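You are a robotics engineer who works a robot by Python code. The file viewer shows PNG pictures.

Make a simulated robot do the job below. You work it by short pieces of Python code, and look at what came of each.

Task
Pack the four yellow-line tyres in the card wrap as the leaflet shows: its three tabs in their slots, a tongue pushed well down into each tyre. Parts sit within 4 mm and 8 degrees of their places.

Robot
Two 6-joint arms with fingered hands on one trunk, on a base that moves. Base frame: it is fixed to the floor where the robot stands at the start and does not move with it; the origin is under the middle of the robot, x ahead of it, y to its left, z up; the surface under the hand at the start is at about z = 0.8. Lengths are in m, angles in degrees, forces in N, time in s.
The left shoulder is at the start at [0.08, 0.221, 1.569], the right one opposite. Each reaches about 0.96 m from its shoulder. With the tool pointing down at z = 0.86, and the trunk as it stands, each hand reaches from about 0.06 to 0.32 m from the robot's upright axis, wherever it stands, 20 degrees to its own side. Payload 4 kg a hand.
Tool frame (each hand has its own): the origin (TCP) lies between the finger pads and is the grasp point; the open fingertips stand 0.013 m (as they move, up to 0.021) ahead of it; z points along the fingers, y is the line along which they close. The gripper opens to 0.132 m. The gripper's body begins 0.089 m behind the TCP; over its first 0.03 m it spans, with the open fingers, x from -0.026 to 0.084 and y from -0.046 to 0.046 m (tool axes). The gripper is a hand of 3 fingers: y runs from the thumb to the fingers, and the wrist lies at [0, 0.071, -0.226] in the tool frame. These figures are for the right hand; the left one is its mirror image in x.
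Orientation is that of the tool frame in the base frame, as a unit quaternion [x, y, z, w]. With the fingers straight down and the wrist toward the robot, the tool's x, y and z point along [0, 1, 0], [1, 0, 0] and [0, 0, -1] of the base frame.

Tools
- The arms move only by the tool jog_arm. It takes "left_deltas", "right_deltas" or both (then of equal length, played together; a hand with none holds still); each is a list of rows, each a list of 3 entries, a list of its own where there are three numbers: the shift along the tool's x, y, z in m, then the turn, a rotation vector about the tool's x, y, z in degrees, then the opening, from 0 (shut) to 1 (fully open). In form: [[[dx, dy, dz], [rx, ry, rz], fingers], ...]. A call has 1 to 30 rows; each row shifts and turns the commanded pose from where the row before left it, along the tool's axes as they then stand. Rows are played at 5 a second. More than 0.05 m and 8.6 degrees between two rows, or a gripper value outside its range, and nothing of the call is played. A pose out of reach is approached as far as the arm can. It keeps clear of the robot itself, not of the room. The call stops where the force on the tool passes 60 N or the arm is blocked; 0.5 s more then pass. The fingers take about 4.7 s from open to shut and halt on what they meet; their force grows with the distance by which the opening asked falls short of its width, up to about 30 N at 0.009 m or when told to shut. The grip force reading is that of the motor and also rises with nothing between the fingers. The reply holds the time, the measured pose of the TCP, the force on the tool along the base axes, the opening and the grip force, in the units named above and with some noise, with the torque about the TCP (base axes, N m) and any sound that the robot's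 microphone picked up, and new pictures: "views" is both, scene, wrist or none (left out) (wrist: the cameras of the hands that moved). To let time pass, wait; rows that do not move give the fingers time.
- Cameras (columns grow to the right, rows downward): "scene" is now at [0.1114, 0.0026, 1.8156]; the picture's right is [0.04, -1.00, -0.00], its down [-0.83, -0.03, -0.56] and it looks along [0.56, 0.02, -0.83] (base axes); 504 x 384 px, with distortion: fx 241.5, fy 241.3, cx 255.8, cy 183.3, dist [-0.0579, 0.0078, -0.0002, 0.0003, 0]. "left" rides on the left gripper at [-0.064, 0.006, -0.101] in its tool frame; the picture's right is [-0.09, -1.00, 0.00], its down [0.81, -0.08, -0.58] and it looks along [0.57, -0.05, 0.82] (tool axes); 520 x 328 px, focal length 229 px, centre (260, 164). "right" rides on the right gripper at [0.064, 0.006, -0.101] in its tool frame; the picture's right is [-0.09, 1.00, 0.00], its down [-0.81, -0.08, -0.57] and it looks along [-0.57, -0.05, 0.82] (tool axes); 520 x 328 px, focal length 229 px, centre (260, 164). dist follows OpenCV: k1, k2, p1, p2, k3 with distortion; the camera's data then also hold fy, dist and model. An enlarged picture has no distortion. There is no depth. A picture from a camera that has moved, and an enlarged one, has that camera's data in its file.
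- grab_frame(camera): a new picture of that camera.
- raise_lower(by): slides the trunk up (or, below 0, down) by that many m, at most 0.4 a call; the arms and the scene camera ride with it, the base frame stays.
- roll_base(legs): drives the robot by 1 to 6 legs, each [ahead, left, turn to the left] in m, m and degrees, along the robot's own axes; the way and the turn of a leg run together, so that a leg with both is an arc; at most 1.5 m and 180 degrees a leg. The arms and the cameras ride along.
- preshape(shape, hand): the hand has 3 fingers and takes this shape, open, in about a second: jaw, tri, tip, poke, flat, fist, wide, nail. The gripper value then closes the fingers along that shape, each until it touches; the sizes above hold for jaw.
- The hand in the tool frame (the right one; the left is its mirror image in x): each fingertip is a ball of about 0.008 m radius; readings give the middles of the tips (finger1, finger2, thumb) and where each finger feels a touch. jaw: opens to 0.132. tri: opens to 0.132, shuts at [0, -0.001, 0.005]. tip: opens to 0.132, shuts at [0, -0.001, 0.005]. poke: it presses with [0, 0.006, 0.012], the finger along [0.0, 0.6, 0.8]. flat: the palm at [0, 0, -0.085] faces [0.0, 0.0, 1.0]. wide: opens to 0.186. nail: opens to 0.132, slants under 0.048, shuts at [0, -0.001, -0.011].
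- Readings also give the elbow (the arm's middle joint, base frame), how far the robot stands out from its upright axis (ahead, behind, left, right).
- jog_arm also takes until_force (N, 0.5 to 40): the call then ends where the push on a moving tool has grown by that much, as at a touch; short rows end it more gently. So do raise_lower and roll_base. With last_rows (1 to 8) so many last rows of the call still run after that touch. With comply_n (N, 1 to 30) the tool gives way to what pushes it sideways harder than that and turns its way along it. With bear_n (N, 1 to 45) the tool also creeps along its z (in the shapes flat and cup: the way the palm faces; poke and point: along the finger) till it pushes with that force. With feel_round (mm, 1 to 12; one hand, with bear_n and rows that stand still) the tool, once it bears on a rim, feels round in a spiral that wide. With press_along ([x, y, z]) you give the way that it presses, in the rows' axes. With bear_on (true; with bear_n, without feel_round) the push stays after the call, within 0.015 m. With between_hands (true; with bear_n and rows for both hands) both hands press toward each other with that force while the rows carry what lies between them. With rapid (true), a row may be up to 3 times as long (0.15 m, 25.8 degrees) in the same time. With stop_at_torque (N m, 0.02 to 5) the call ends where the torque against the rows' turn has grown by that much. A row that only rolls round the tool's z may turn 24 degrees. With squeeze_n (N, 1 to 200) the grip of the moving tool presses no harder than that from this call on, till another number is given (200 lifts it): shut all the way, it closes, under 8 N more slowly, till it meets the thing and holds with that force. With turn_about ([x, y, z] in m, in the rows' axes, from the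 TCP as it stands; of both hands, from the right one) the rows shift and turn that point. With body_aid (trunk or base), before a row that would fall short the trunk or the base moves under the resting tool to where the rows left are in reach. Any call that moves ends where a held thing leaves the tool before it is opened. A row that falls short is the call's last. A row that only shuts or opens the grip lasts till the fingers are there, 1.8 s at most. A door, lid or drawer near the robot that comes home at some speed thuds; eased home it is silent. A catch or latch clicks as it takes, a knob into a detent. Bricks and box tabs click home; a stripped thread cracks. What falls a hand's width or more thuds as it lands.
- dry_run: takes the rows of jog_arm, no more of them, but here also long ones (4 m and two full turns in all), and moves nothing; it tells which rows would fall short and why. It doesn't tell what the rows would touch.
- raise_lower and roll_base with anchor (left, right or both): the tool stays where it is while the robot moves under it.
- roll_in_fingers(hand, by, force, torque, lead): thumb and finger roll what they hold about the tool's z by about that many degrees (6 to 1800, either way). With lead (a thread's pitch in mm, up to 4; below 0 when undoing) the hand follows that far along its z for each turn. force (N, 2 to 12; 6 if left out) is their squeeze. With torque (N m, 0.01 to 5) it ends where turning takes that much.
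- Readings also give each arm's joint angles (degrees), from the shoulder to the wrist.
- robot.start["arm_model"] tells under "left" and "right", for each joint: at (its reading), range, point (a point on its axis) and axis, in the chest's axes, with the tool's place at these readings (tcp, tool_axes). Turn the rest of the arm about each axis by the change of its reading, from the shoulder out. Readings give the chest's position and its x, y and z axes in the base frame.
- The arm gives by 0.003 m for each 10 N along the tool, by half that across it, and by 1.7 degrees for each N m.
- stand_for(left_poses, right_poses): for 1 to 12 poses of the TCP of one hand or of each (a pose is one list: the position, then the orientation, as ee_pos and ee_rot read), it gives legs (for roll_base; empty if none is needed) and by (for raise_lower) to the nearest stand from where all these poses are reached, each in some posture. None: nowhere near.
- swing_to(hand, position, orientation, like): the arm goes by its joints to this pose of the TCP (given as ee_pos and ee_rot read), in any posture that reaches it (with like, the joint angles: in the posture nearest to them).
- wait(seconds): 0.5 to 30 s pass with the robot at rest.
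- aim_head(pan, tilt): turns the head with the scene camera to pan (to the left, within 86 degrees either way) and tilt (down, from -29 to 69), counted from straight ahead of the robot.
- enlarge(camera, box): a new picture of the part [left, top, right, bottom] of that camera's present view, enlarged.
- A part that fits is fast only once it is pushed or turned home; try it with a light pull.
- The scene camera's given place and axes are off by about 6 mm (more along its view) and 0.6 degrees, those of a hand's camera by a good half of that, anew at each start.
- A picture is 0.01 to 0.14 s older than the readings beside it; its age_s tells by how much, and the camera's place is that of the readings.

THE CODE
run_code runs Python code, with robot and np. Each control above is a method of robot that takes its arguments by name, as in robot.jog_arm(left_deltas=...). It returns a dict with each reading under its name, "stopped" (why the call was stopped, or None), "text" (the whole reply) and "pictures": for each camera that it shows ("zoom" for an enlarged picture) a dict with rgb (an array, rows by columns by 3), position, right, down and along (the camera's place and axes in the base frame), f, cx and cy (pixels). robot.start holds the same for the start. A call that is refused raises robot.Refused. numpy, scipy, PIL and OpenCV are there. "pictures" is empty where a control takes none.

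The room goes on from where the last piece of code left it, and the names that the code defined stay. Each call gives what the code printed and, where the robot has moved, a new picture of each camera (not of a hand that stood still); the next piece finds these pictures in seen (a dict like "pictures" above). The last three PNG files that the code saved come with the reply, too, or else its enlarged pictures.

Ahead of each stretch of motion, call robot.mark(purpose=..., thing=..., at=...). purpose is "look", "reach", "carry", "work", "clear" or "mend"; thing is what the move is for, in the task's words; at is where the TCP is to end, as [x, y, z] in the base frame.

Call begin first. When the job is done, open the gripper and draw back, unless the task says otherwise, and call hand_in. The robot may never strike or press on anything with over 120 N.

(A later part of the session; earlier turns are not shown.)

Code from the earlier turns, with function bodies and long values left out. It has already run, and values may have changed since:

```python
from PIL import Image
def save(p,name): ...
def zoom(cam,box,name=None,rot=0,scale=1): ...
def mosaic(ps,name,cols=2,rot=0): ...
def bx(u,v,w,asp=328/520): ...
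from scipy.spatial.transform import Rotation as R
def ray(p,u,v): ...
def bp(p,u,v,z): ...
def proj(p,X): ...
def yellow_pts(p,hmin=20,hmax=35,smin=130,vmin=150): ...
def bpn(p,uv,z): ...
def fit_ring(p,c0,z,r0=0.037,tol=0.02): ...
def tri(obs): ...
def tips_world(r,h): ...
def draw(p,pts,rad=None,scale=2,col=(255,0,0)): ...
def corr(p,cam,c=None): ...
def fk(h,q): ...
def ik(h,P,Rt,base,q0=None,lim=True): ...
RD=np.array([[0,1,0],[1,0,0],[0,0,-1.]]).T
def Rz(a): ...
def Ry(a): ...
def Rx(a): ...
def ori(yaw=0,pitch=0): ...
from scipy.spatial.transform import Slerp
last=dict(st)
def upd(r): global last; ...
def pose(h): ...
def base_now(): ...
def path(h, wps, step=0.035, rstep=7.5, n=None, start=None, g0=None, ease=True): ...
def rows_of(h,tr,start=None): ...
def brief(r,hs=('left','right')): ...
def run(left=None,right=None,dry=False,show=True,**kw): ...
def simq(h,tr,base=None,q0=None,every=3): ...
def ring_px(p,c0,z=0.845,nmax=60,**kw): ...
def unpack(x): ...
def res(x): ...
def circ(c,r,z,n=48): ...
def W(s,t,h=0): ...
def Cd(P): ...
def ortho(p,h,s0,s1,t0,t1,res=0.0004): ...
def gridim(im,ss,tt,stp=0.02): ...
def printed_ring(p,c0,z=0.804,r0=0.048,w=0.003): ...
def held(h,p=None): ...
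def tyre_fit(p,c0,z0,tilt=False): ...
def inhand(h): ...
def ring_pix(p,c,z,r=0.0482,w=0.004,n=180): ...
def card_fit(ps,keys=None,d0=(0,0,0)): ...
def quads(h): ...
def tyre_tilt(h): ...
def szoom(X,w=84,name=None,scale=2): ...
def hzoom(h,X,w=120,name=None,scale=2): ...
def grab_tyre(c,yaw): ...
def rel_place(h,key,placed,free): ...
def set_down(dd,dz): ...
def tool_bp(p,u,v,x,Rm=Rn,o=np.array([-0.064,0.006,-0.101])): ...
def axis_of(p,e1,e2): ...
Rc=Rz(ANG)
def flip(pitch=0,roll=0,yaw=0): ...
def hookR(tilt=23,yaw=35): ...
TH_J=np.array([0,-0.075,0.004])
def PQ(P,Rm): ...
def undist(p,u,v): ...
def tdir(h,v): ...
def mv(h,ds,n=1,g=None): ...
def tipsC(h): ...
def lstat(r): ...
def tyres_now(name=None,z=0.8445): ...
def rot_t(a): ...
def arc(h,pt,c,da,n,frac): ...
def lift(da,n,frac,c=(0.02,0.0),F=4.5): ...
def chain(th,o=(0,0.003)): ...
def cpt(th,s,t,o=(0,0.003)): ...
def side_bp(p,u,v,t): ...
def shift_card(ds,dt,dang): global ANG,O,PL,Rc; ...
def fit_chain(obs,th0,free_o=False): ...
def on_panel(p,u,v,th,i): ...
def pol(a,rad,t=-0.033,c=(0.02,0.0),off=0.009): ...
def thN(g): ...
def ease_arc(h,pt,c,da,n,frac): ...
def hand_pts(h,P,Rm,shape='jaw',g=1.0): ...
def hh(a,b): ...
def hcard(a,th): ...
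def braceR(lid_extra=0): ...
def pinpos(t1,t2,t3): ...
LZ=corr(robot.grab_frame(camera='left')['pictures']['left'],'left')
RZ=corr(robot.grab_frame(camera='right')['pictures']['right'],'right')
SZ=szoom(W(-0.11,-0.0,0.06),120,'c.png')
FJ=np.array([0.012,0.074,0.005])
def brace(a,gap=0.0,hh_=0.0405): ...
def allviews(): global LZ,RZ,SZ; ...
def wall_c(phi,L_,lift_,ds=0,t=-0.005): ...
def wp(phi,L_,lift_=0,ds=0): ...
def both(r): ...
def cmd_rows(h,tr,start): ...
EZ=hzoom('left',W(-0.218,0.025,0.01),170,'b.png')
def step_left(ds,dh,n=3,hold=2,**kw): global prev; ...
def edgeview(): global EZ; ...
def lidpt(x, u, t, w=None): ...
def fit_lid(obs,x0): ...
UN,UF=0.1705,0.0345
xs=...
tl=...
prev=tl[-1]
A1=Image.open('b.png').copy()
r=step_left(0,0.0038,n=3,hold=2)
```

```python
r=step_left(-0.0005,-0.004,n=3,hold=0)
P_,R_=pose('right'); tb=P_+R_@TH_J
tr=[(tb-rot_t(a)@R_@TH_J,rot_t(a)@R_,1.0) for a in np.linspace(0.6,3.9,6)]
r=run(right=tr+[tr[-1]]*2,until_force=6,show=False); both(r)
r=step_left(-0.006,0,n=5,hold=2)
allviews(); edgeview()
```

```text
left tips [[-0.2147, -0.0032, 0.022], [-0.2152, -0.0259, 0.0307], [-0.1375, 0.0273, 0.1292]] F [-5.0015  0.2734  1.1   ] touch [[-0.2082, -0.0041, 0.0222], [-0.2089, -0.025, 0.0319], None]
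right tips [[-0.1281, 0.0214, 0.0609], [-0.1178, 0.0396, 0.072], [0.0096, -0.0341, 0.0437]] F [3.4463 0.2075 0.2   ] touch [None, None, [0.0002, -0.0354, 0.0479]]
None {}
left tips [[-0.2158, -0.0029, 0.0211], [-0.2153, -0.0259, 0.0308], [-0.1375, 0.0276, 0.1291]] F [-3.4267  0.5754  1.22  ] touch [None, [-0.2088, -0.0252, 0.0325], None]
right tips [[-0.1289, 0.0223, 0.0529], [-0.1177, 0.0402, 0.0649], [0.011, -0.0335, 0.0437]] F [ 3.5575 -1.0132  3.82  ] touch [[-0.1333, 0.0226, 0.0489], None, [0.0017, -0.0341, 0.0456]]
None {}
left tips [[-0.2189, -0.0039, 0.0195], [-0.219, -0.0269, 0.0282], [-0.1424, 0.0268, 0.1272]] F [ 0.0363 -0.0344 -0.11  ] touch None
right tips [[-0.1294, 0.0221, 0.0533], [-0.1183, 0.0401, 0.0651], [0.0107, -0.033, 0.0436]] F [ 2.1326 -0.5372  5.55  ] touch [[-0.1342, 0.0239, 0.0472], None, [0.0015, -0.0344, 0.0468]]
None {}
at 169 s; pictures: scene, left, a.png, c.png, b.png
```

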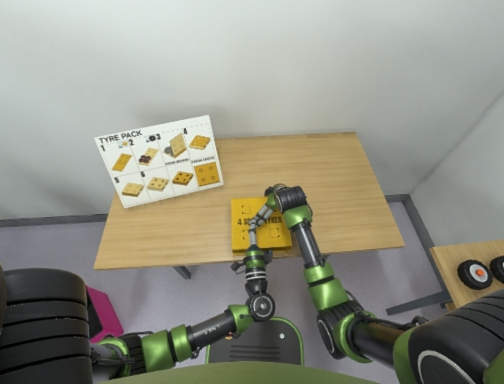

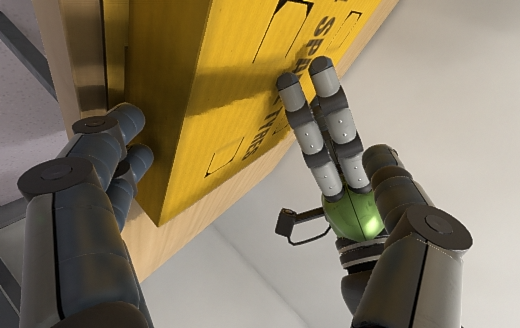

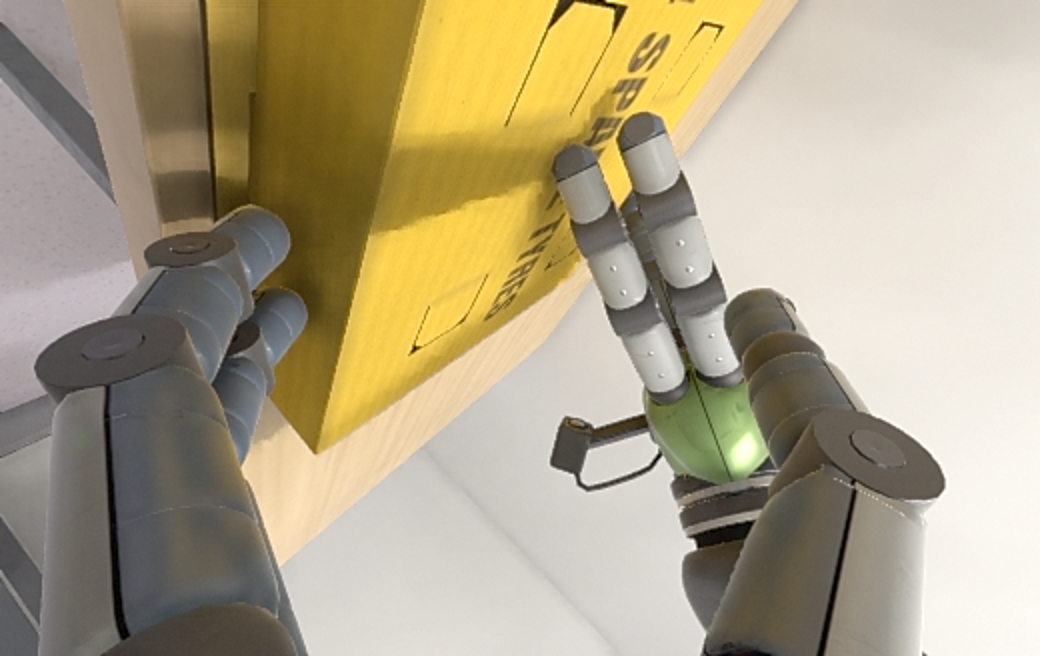

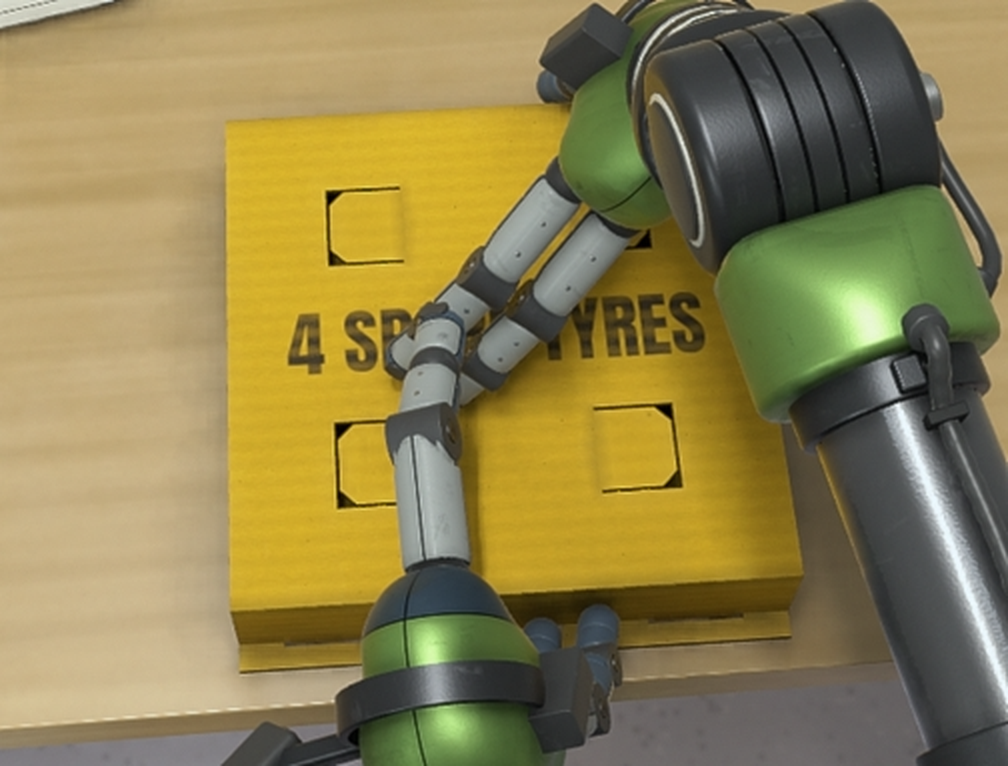

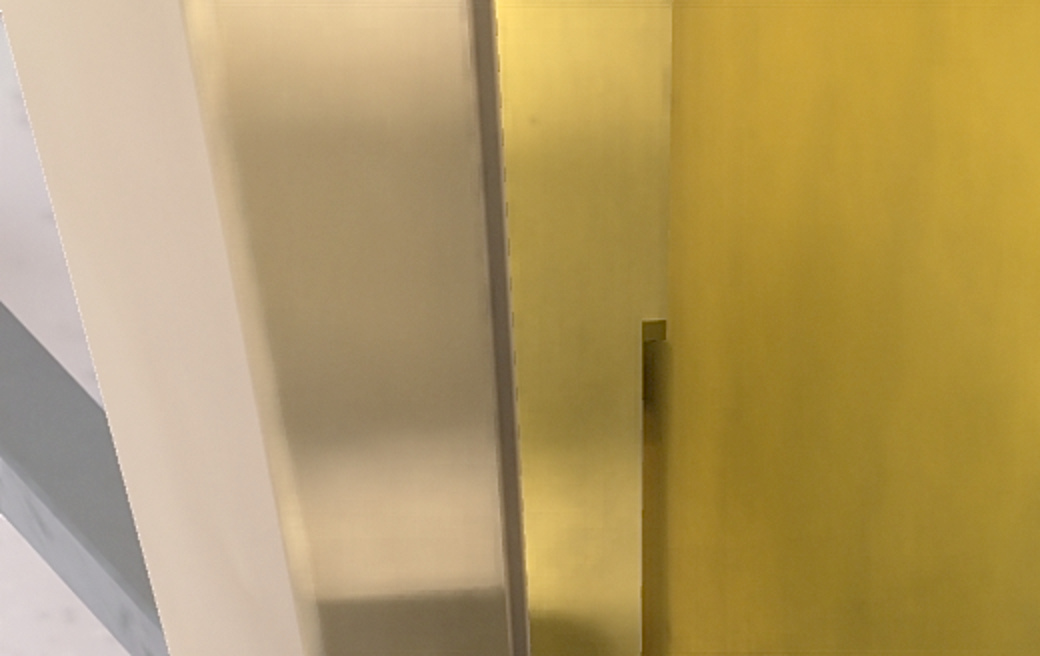

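```python
for n,uv in dict(bl=(225,121),gFLa=(326,190),gFLb=(329,266),gNLa=(334,423),gNLb=(338,509),gNRa=(671,403),gNRb=(682,487)).items(): print(n,Cd(bp(SZ,uv[0]/2,uv[1]/2,0.8485)))
print('floor',Cd(bp(SZ,240/2,671/2,0.8035)),Cd(bp(SZ,791/2,637/2,0.8035)))
Pr_,Rr_=pose('right'); o=Rr_.T@(RZ['position']-Pr_) ; o=np.array([0.064,0.0055,-0.101])
RZ=corr(robot.grab_frame(camera='right')['pictures']['right'],'right')
for n,uv,x in (('tip',(123,160),0),('ip',(117,178),0),('knuckle face',(84,220),0.013)): print(n,tool_bp(RZ,*uv,x,Rm=Rr_,o=o))
def pokeR(side,lean=24,yaw=10,sig=8,pit=8):
    # side -1: right hand.  the thumb's axis leans inward by `lean`
    return Rc@Rx(-side*lean)@Rz(side*yaw)@Ry(sig+pit)@Rz(180)@RD
for yaw in (5,10,15,20):
    for s_ in (-0.0535,-0.155):
        out=[];pts=[]
        for h,side in(('left',1),('right',-1)):
            Rm=pokeR(side,yaw=yaw); P=W(s_,side*0.040,0.028)-Rm@TH_J; pts.append(hand_pts(h,P,Rm))
            q,e=ik(h,P,Rm,base_now(),[-15,10,0,90,10,-80,-150]); out+=[q.round(0),round(e,3)]
        print(yaw,s_,*out,'clear',round(hh(*pts),3),'finger',Cd(P+Rm@FJ),'axis',Rc.T@Rm@[0,-0.14,0.99],'cam',Cd(P+Rm@[0.084,0,-0.089]))
```

```text
bl [0.0016 0.1053 0.048 ]
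gFLa [-0.0345  0.065   0.048 ]
gFLb [-0.0693  0.0654  0.048 ]
gNLa [-0.1366  0.0667  0.048 ]
gNLb [-0.1711  0.0669  0.048 ]
gNRa [-0.1385 -0.0629  0.048 ]
gNRb [-0.1726 -0.0625  0.048 ]
floor [-0.2144  0.1079  0.003 ] [-0.2179 -0.1021  0.003 ]
tip [ 0.     -0.0768  0.0052]
ip [ 0.     -0.0715 -0.0115]
knuckle face [ 0.013  -0.0555 -0.0512]
5 -0.0535 [ -13.    1.    0.   99.   11.  -71. -151.] 0.0 [ -10.    6.    0.   94.   19.  -74. -167.] 0.0 clear 0.05 finger [-0.1975 -0.0558  0.0649] axis [-0.1378  0.4138 -0.8997] cam [-0.1071 -0.1575  0.0962]
5 -0.155 [ -20.  -13.    0.  114.    8.  -70. -144.] 0.0 [ -11.   -9.    0.  111.   18.  -75. -166.] 0.0 clear 0.05 finger [-0.299  -0.0558  0.0649] axis [-0.1378  0.4138 -0.8997] cam [-0.2086 -0.1575  0.0962]
10 -0.0535 [ -14.    2.    0.   99.    9.  -72. -145.] 0.0 [ -11.    6.    0.   94.   17.  -75. -161.] 0.0 clear 0.027 finger [-0.1969 -0.0443  0.07  ] axis [-0.1362  0.4247 -0.8949] cam [-0.1138 -0.153   0.0982]
10 -0.155 [ -21.  -12.    0.  114.    5.  -72. -138.] 0.0 [ -12.   -9.    0.  111.   16.  -76. -159.] 0.0 clear 0.027 finger [-0.2984 -0.0443  0.07  ] axis [-0.1362  0.4247 -0.8949] cam [-0.2153 -0.153   0.0982]
15 -0.0535 [ -15.    3.    0.   99.    7.  -74. -139.] 0.0 [ -12.    6.    0.   94.   14.  -76. -155.] 0.0 clear 0.005 finger [-0.1952 -0.033   0.075 ] axis [-0.1336  0.4355 -0.8901] cam [-0.1201 -0.1479  0.1004]
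15 -0.155 [ -22.  -12.    0.  114.    3.  -74. -132.] 0.0 [ -14.   -9.    0.  111.   13.  -77. -153.] 0.0 clear 0.005 finger [-0.2967 -0.033   0.075 ] axis [-0.1336  0.4355 -0.8901] cam [-0.2216 -0.1479  0.1004]
20 -0.0535 [ -15.    3.    0.   99.    5.  -76. -133.] 0.0 [ -13.    7.    0.   94.   12.  -77. -149.] 0.0 clear -0.016 finger [-0.1925 -0.0218  0.08  ] axis [-0.13    0.446  -0.8854] cam [-0.1259 -0.1424  0.1029]
20 -0.155 [ -22.  -11.    0.  113.    2.  -76. -126.] 0.0 [ -14.   -8.    0.  111.   11.  -78. -147.] 0.0 clear -0.016 finger [-0.294  -0.0218  0.08  ] axis [-0.13    0.446  -0.8854] cam [-0.2274 -0.1424  0.1029]
at 169 s; pictures: none, as the robot has not moved
```

```python
shift_card(-0.0012,0.0013,-0.8)
RP={'left':pokeR(1,yaw=8,pit=10),'right':pokeR(-1,yaw=8,pit=10)}; SD={'left':1,'right':-1}
def pk(h,s_,hh_,dt=0.0,e=(0,0)): return (W(s_+e[0],SD[h]*(0.051+(hh_-0.048)*0.44-dt)+e[1],hh_)-RP[h]@TH_J,RP[h],1.0)
SF,SN=-0.0517,-0.1535
P_,R_=pose('right'); Ra=rot_t(-5)@R_
robot.mark(purpose='reach',thing='far right tongue',at=list(pk('right',SF,0.062)[0]))
tr=path('right',[(W(0.017,-0.036,0.052)-Ra@TH_J,Ra,1),(W(0.005,-0.044,0.07)-RP['right']@TH_J,RP['right'],1),pk('right',SF,0.066)],n=12)
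r=run(right=tr+[tr[-1]]*2,show=False); both(r)
allviews(); edgeview()
```

```text
left tips [[-0.2174, -0.0068, 0.0194], [-0.2172, -0.0298, 0.0281], [-0.1414, 0.0249, 0.1271]] F [-0.1061  0.4429  0.03  ] touch None
right tips [[-0.1969, -0.0708, 0.1057], [-0.1929, -0.0488, 0.1162], [-0.0543, -0.0593, 0.0636]] F [-0.5017 -0.1906  0.19  ] touch None
None {}
at 172 s; pictures: scene, right, a.png, c.png, b.png
```

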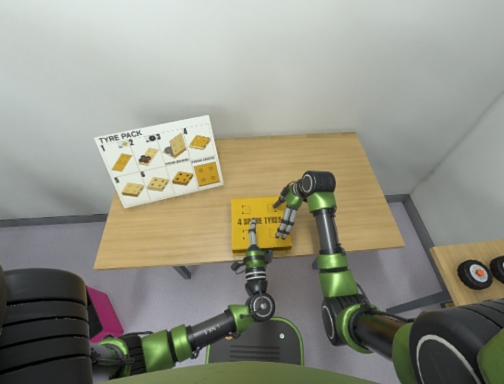

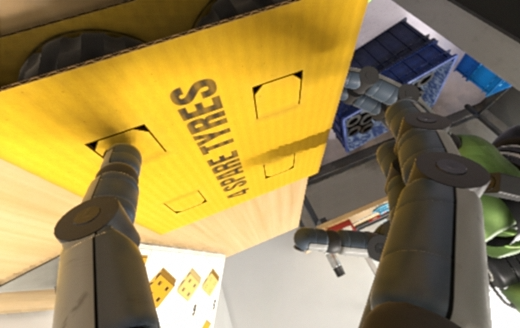

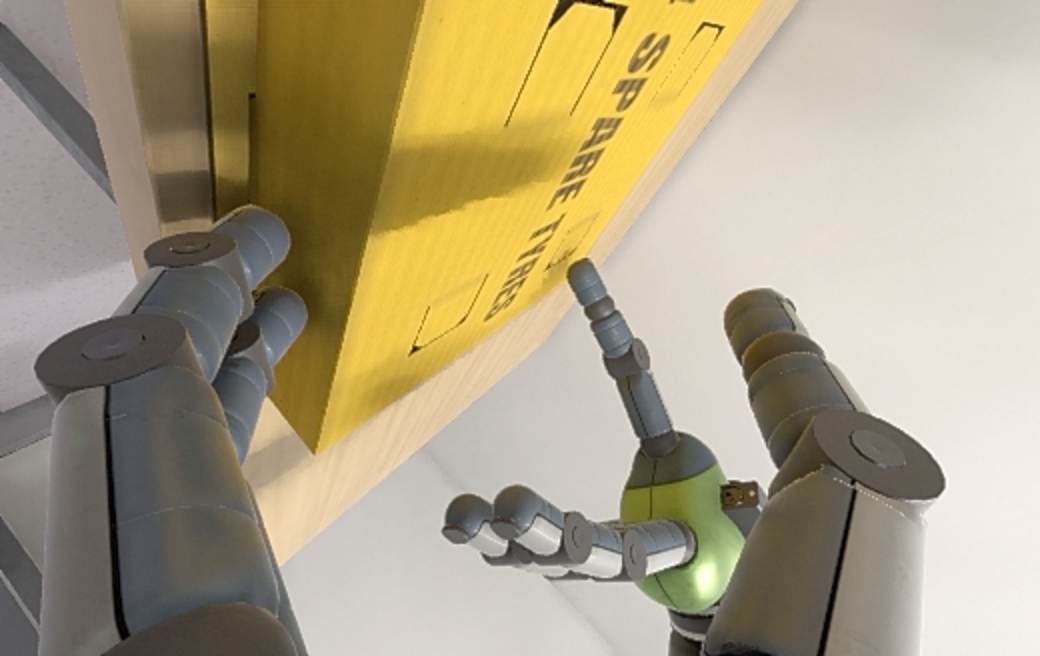

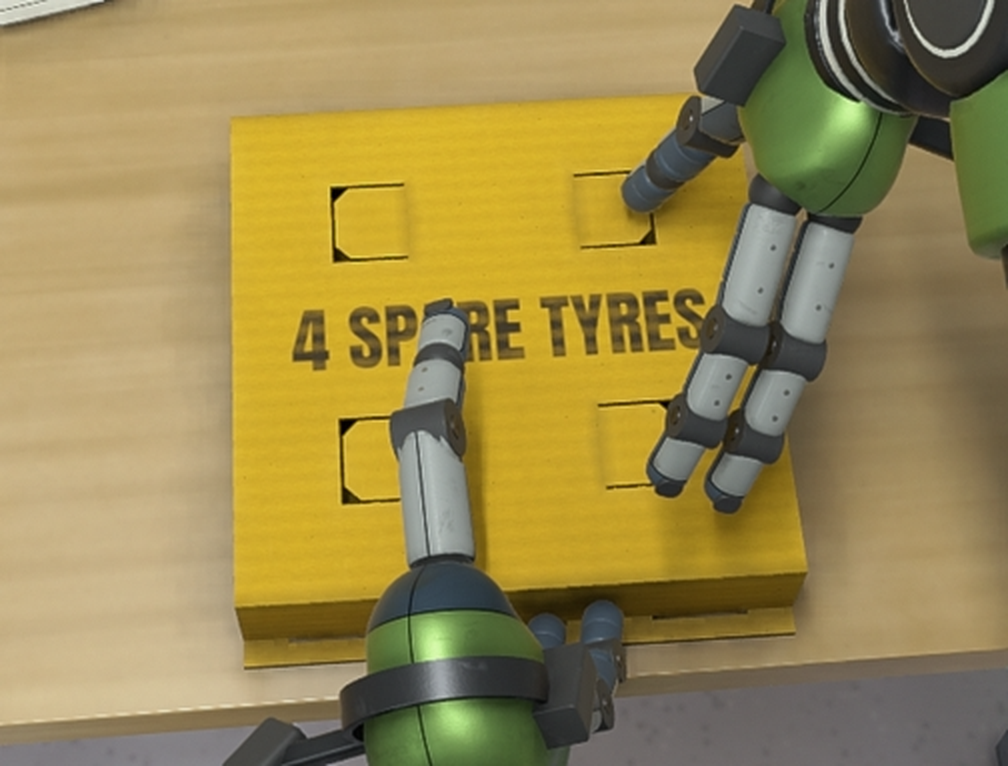

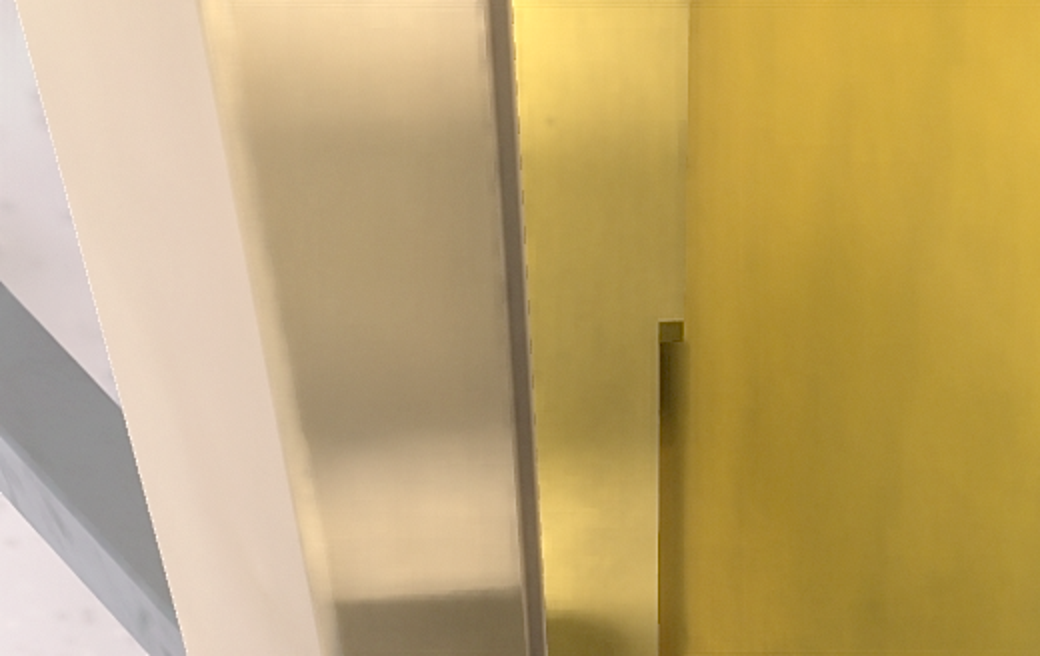

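```python
P_,R_=pose('left'); Rm=Slerp([0,1],R.from_matrix([R_,RP['left']]))(0.4).as_matrix()
tl=path('left',[(W(-0.118,0.052,0.118)-Rm@TH_J,Rm,0.95),pk('left',SF,0.066)],n=14)
bR=hand_pts('right',*pose('right'))
cl_=[(round(hh(hand_pts('left',p,m,'jaw',g),bR),3),round(hcard(hand_pts('left',p,m,'jaw',g),[90,90,90])+0.003,3)) for p,m,g in tl]; print(np.array(cl_).T)
q=run(left=tl,dry=True)
assert 'every row is in reach' in q['text'] and np.array(cl_)[:,0].min()>0.015 and np.array(cl_)[1:,1].min()>0.002
robot.mark(purpose='reach',thing='far left tongue',at=list(pk('left',SF,0.062)[0]))
r=run(left=tl,show=False); both(r)
def hole_pts(side,s_): return np.array([W(s_+a,side*t,0.048) for a in(-0.01725,0.01725) for t in(0.0345,0.0647)])
def pokeview(s_):
    out={}
    for h,n in(('left','a.png'),('right','b.png')):
        p=hzoom(h,W(s_,SD[h]*0.05,0.048),170); out[h]=p; draw(p,np.r_[hole_pts(SD[h],s_),tips_world(last,h)[2:]]).save(n)
    p=szoom(W(s_,0,0.048),60); out['scene']=p; draw(p,np.r_[hole_pts(1,s_),hole_pts(-1,s_),tips_world(last,'left')[2:],tips_world(last,'right')[2:]]).save('c.png'); return out
PV=pokeview(SF)
run([pk('left',SF,0.025)],[pk('right',SF,0.025)],dry=True)
```

```text
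[[0.068 0.068 0.069 0.07  0.072 0.075 0.077 0.077 0.076 0.075 0.075 0.075 0.078 0.079]
 [0.005 0.011 0.018 0.025 0.03  0.035 0.039 0.04  0.037 0.03  0.023 0.016 0.01  0.008]]
14 rows: every row is in reach
left fingertips at the last pose, as now bent (base frame): [[0.603, 0.057, 0.91], [0.609, 0.037, 0.92], [0.733, 0.06, 0.871]]
left tips [[-0.1948, 0.0698, 0.1123], [-0.1916, 0.0469, 0.1228], [-0.0524, 0.058, 0.068]] F [-0.0493  0.5075  0.7   ] touch None
right tips [[-0.1967, -0.0708, 0.1063], [-0.1926, -0.0488, 0.1168], [-0.0542, -0.0592, 0.0638]] F [-0.1889  0.1196 -0.1   ] touch None
None {}
1 rows: every row is in reach
left fingertips at the last pose, as now bent (base frame): [[0.6, 0.04, 0.869], [0.605, 0.019, 0.879], [0.742, 0.044, 0.825]]
right fingertips at the last pose, as now bent (base frame): [[0.609, -0.065, 0.871], [0.61, -0.043, 0.88], [0.749, -0.039, 0.826]]
at 176 s; pictures: scene, left, a.png, b.png, c.png
```

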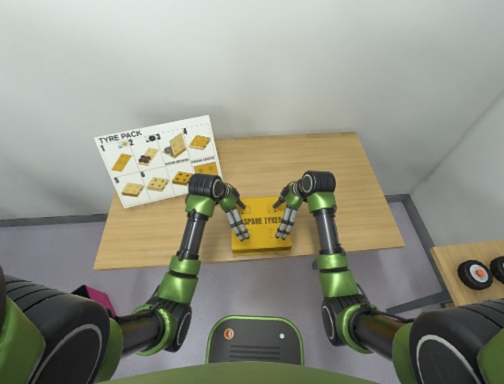

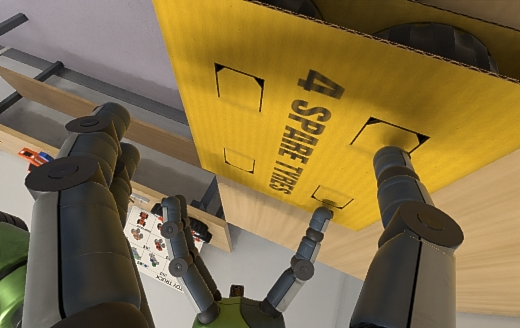

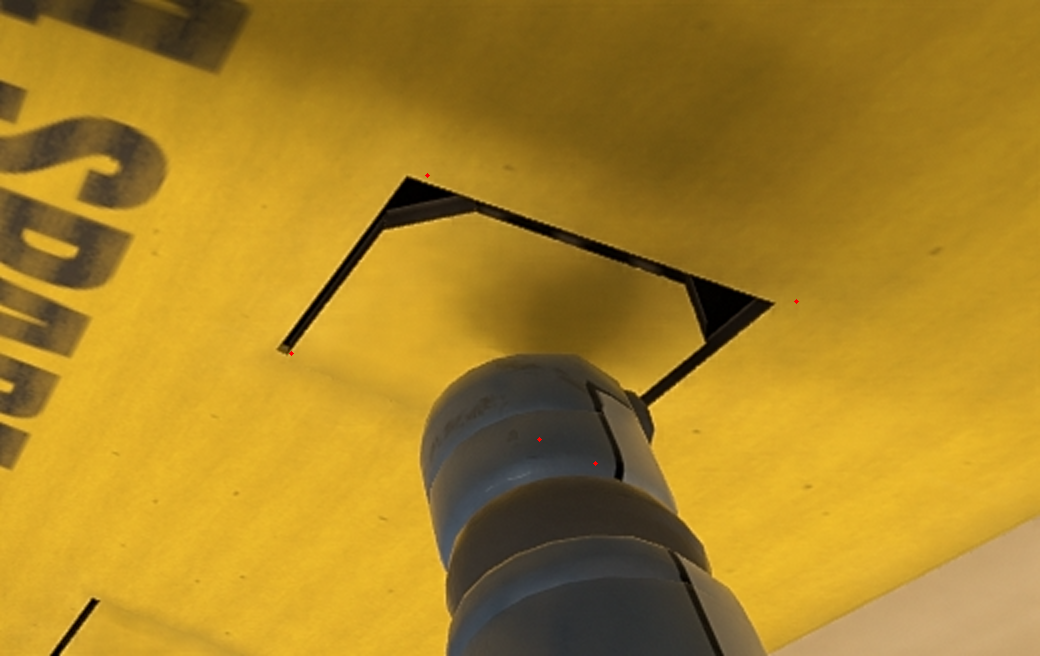

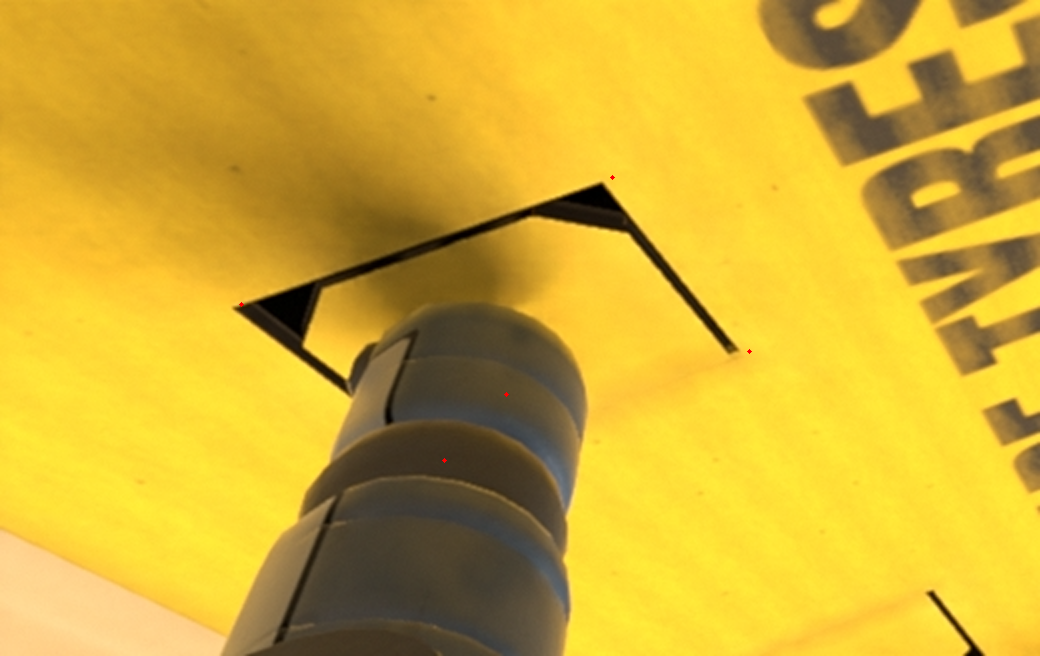

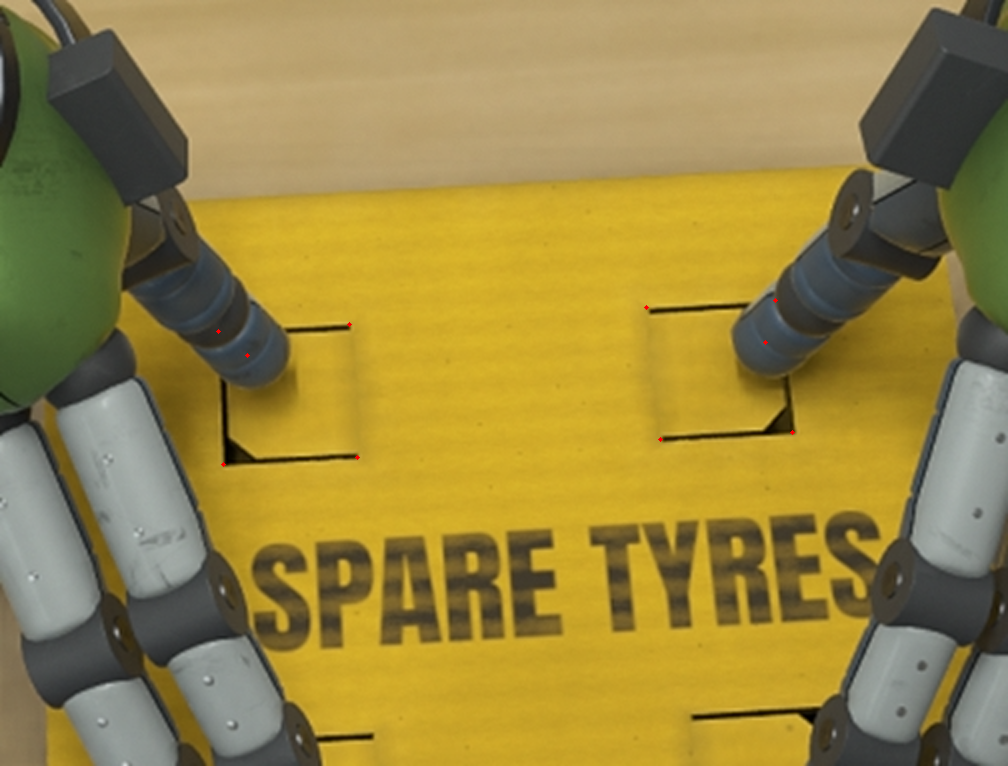

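```python
robot.mark(purpose='work',thing='push the two far tongues down into the tyres',at=list(pk('right',SF,0.026)[0]))
hs=[0.060,0.054,0.048,0.042,0.036,0.031,0.0275,0.026,0.026,0.026]
EL=(-0.001,0.0005)
r=run([pk('left',SF,x,e=EL) for x in hs],[pk('right',SF,x) for x in hs],until_force=10,show=False); both(r)
PV=pokeview(SF)
```

```text
left tips [[-0.1941, 0.0532, 0.0685], [-0.1907, 0.0302, 0.0789], [-0.0513, 0.0431, 0.0252]] F [0.0368 1.0617 0.58  ] touch [None, None, [-0.0512, 0.0358, 0.0259]]
right tips [[-0.1961, -0.0535, 0.0709], [-0.1919, -0.0315, 0.0814], [-0.053, -0.0426, 0.0287]] F [ 0.3233 -1.1784  1.09  ] touch [None, None, [-0.0524, -0.0358, 0.029]]
None {}
at 178 s; pictures: scene, right, left, a.png, b.png, c.png
```

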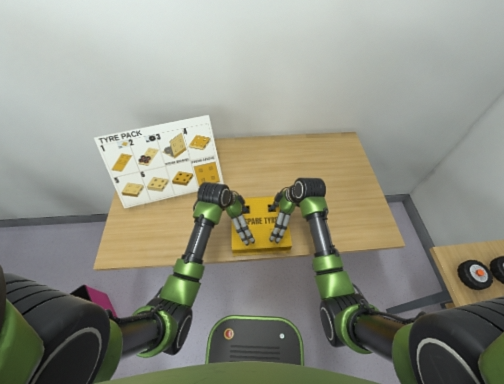

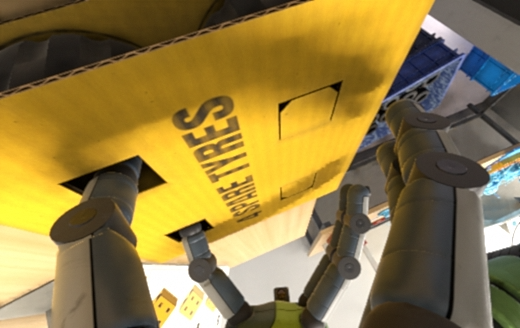

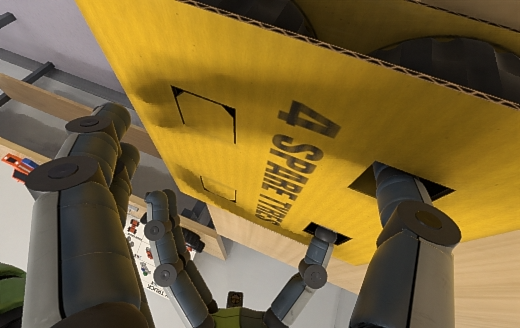

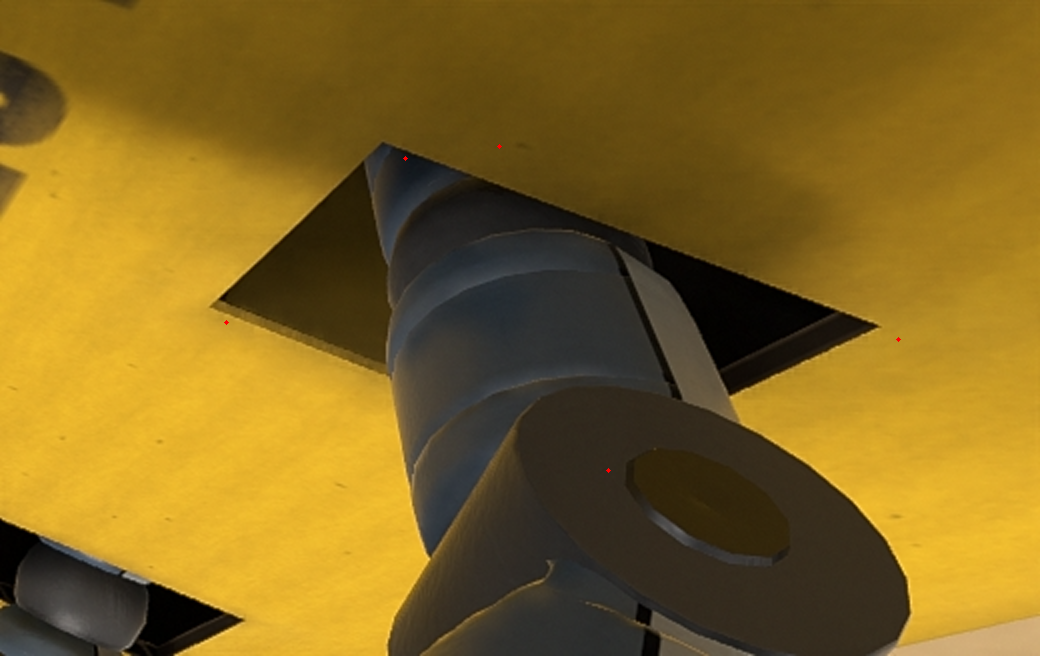

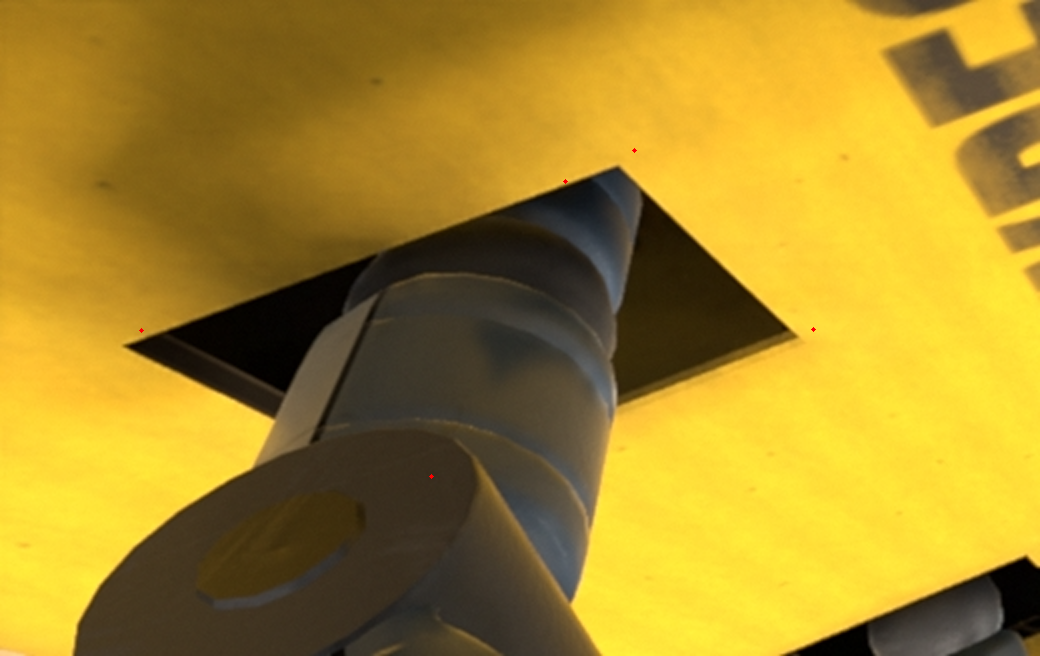

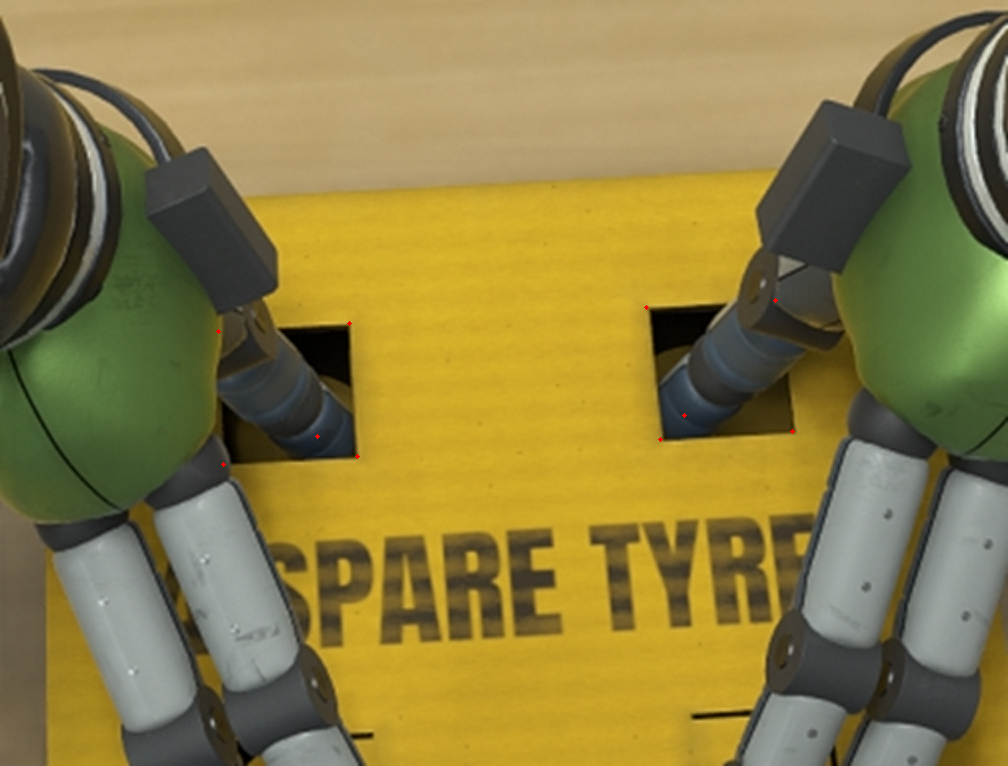

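```python
def run_cmd(tl,tr,pl_,pr_,**kw):
    r=upd(robot.jog_arm(left_deltas=cmd_rows('left',tl,pl_),right_deltas=cmd_rows('right',tr,pr_),**kw)); both(r); return r
a=[pk('left',SF,0.026,d_,EL) for d_ in(0,0.0017,0.0033,0.0033,0.0033)]; b=[pk('right',SF,0.026,d_) for d_ in(0,0.0017,0.0033,0.0033,0.0033)]
r=run_cmd(a[1:],b[1:],a[0],b[0])
robot.mark(purpose='reach',thing='the two near tongues',at=list(pk('right',SN,0.064)[0]))
def outpath(h,s0,e,start,end):
    return path(h,[pk(h,s0,0.04,0.001,e),pk(h,s0,0.06,0.001,e)]+end,start=start[:2],n=13)
tl=outpath('left',SF,EL,a[-1],[pk('left',SF-0.025,0.073,0.002,EL),pk('left',SN,0.064,0,EL)])
tr=outpath('right',SF,(0,0),b[-1],[pk('right',SF-0.025,0.073,0.002),pk('right',SN,0.064)])
r=run_cmd(tl,tr,a[-1],b[-1])
PV=pokeview(SN); FZ=szoom(W(SF,0,0.048),50,'c.png')
```

```text
left tips [[-0.1949, 0.0507, 0.0693], [-0.1915, 0.0278, 0.0797], [-0.052, 0.0405, 0.026]] F [0.5051 1.8185 0.5   ] touch [None, None, [-0.0529, 0.0332, 0.0275]]
right tips [[-0.1964, -0.051, 0.0702], [-0.1922, -0.029, 0.0807], [-0.0533, -0.0404, 0.0278]] F [ 0.2995 -2.2112  0.62  ] touch [None, None, [-0.0529, -0.0336, 0.0282]]
None {}
left tips [[-0.2966, 0.0697, 0.1067], [-0.2933, 0.0468, 0.1171], [-0.1537, 0.0589, 0.0637]] F [0.3587 0.5668 0.5   ] touch [None, None, [-0.1477, 0.0602, 0.0538]]
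right tips [[-0.2965, -0.0706, 0.1078], [-0.2924, -0.0486, 0.1183], [-0.1536, -0.0591, 0.065]] F [0.429  1.2633 0.2   ] touch None
None {}
at 182 s; pictures: scene, right, left, a.png, b.png, c.png
```

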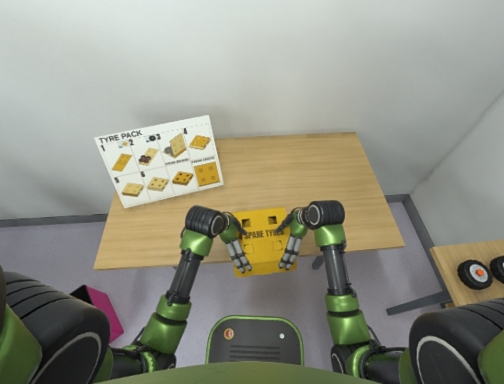

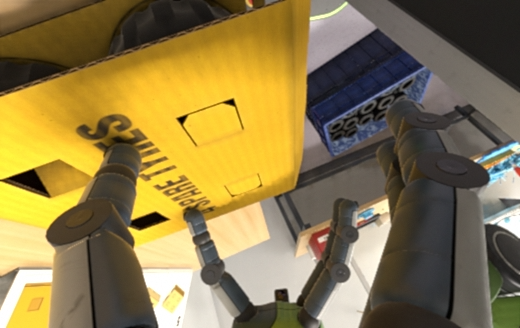

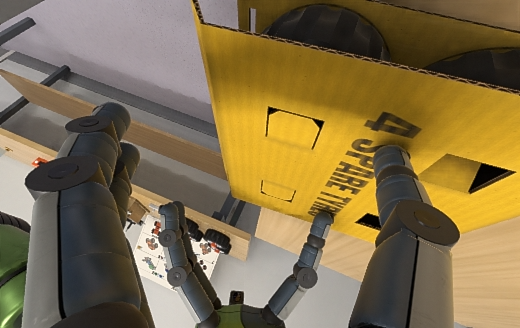

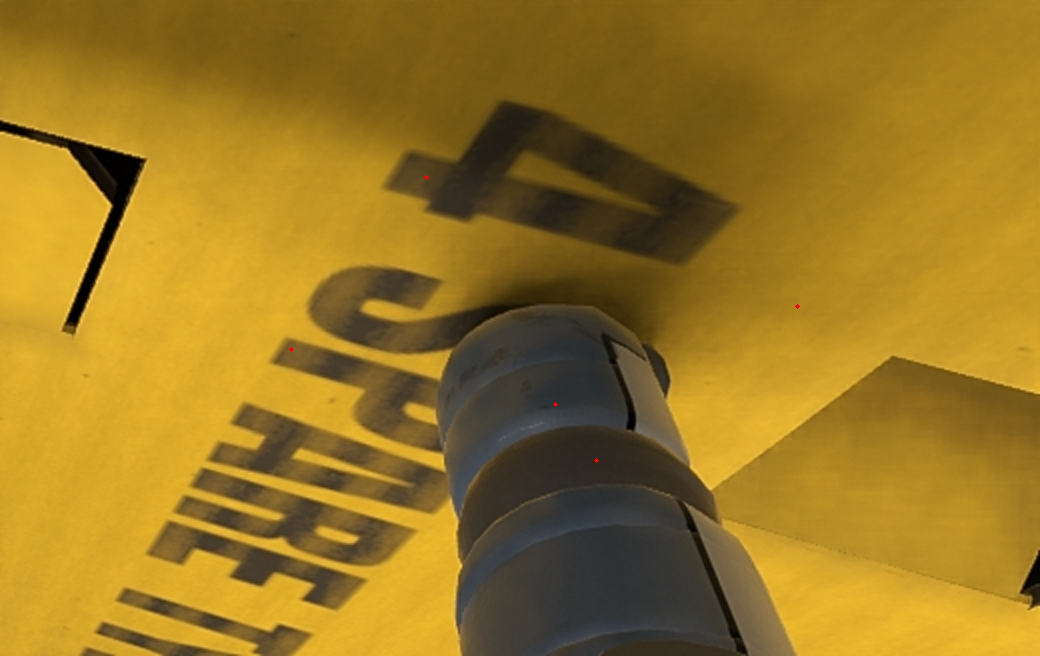

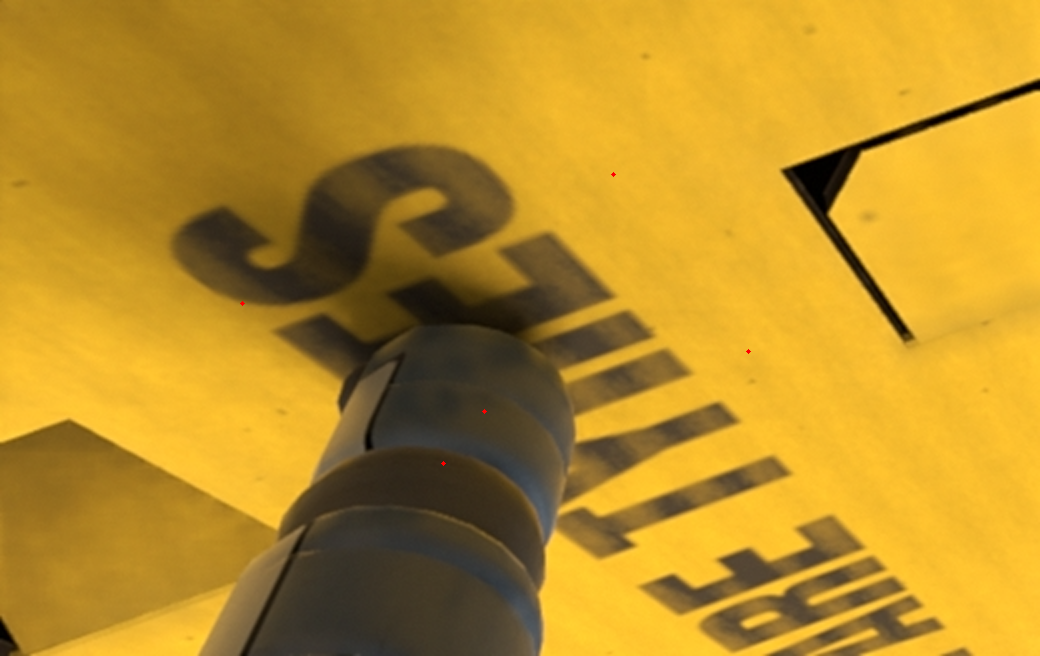

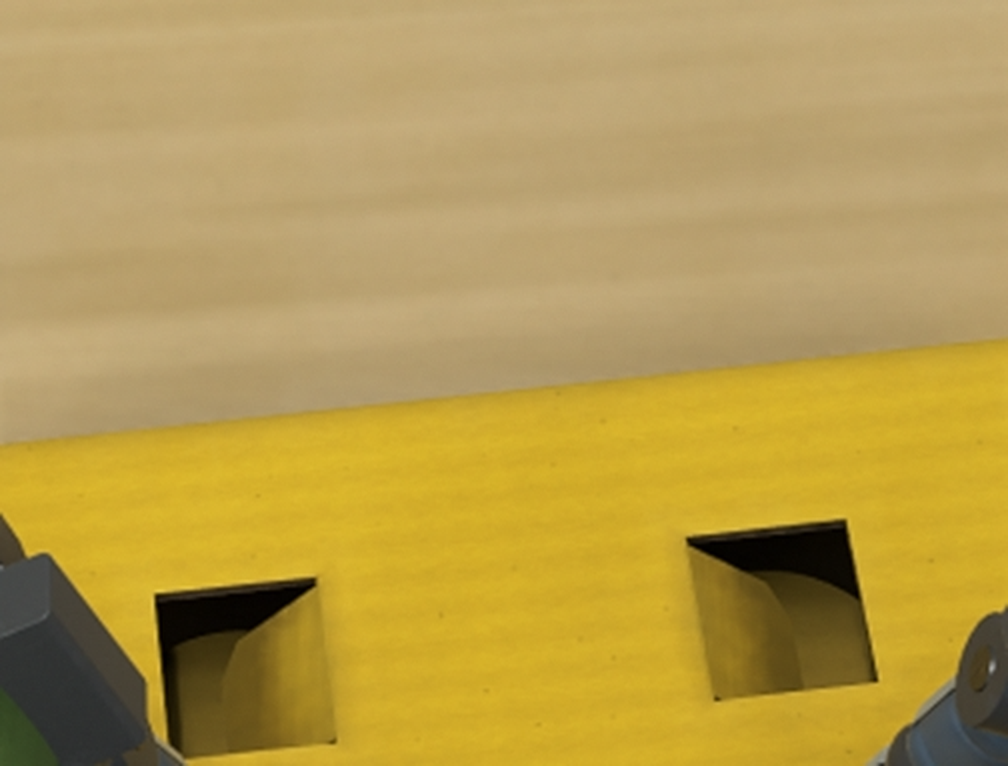

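```python
allviews(); SZ=szoom(W(-0.17,0,0.04),110,'c.png')
```

```text
at 182 s; pictures: a.png, b.png, c.png
```

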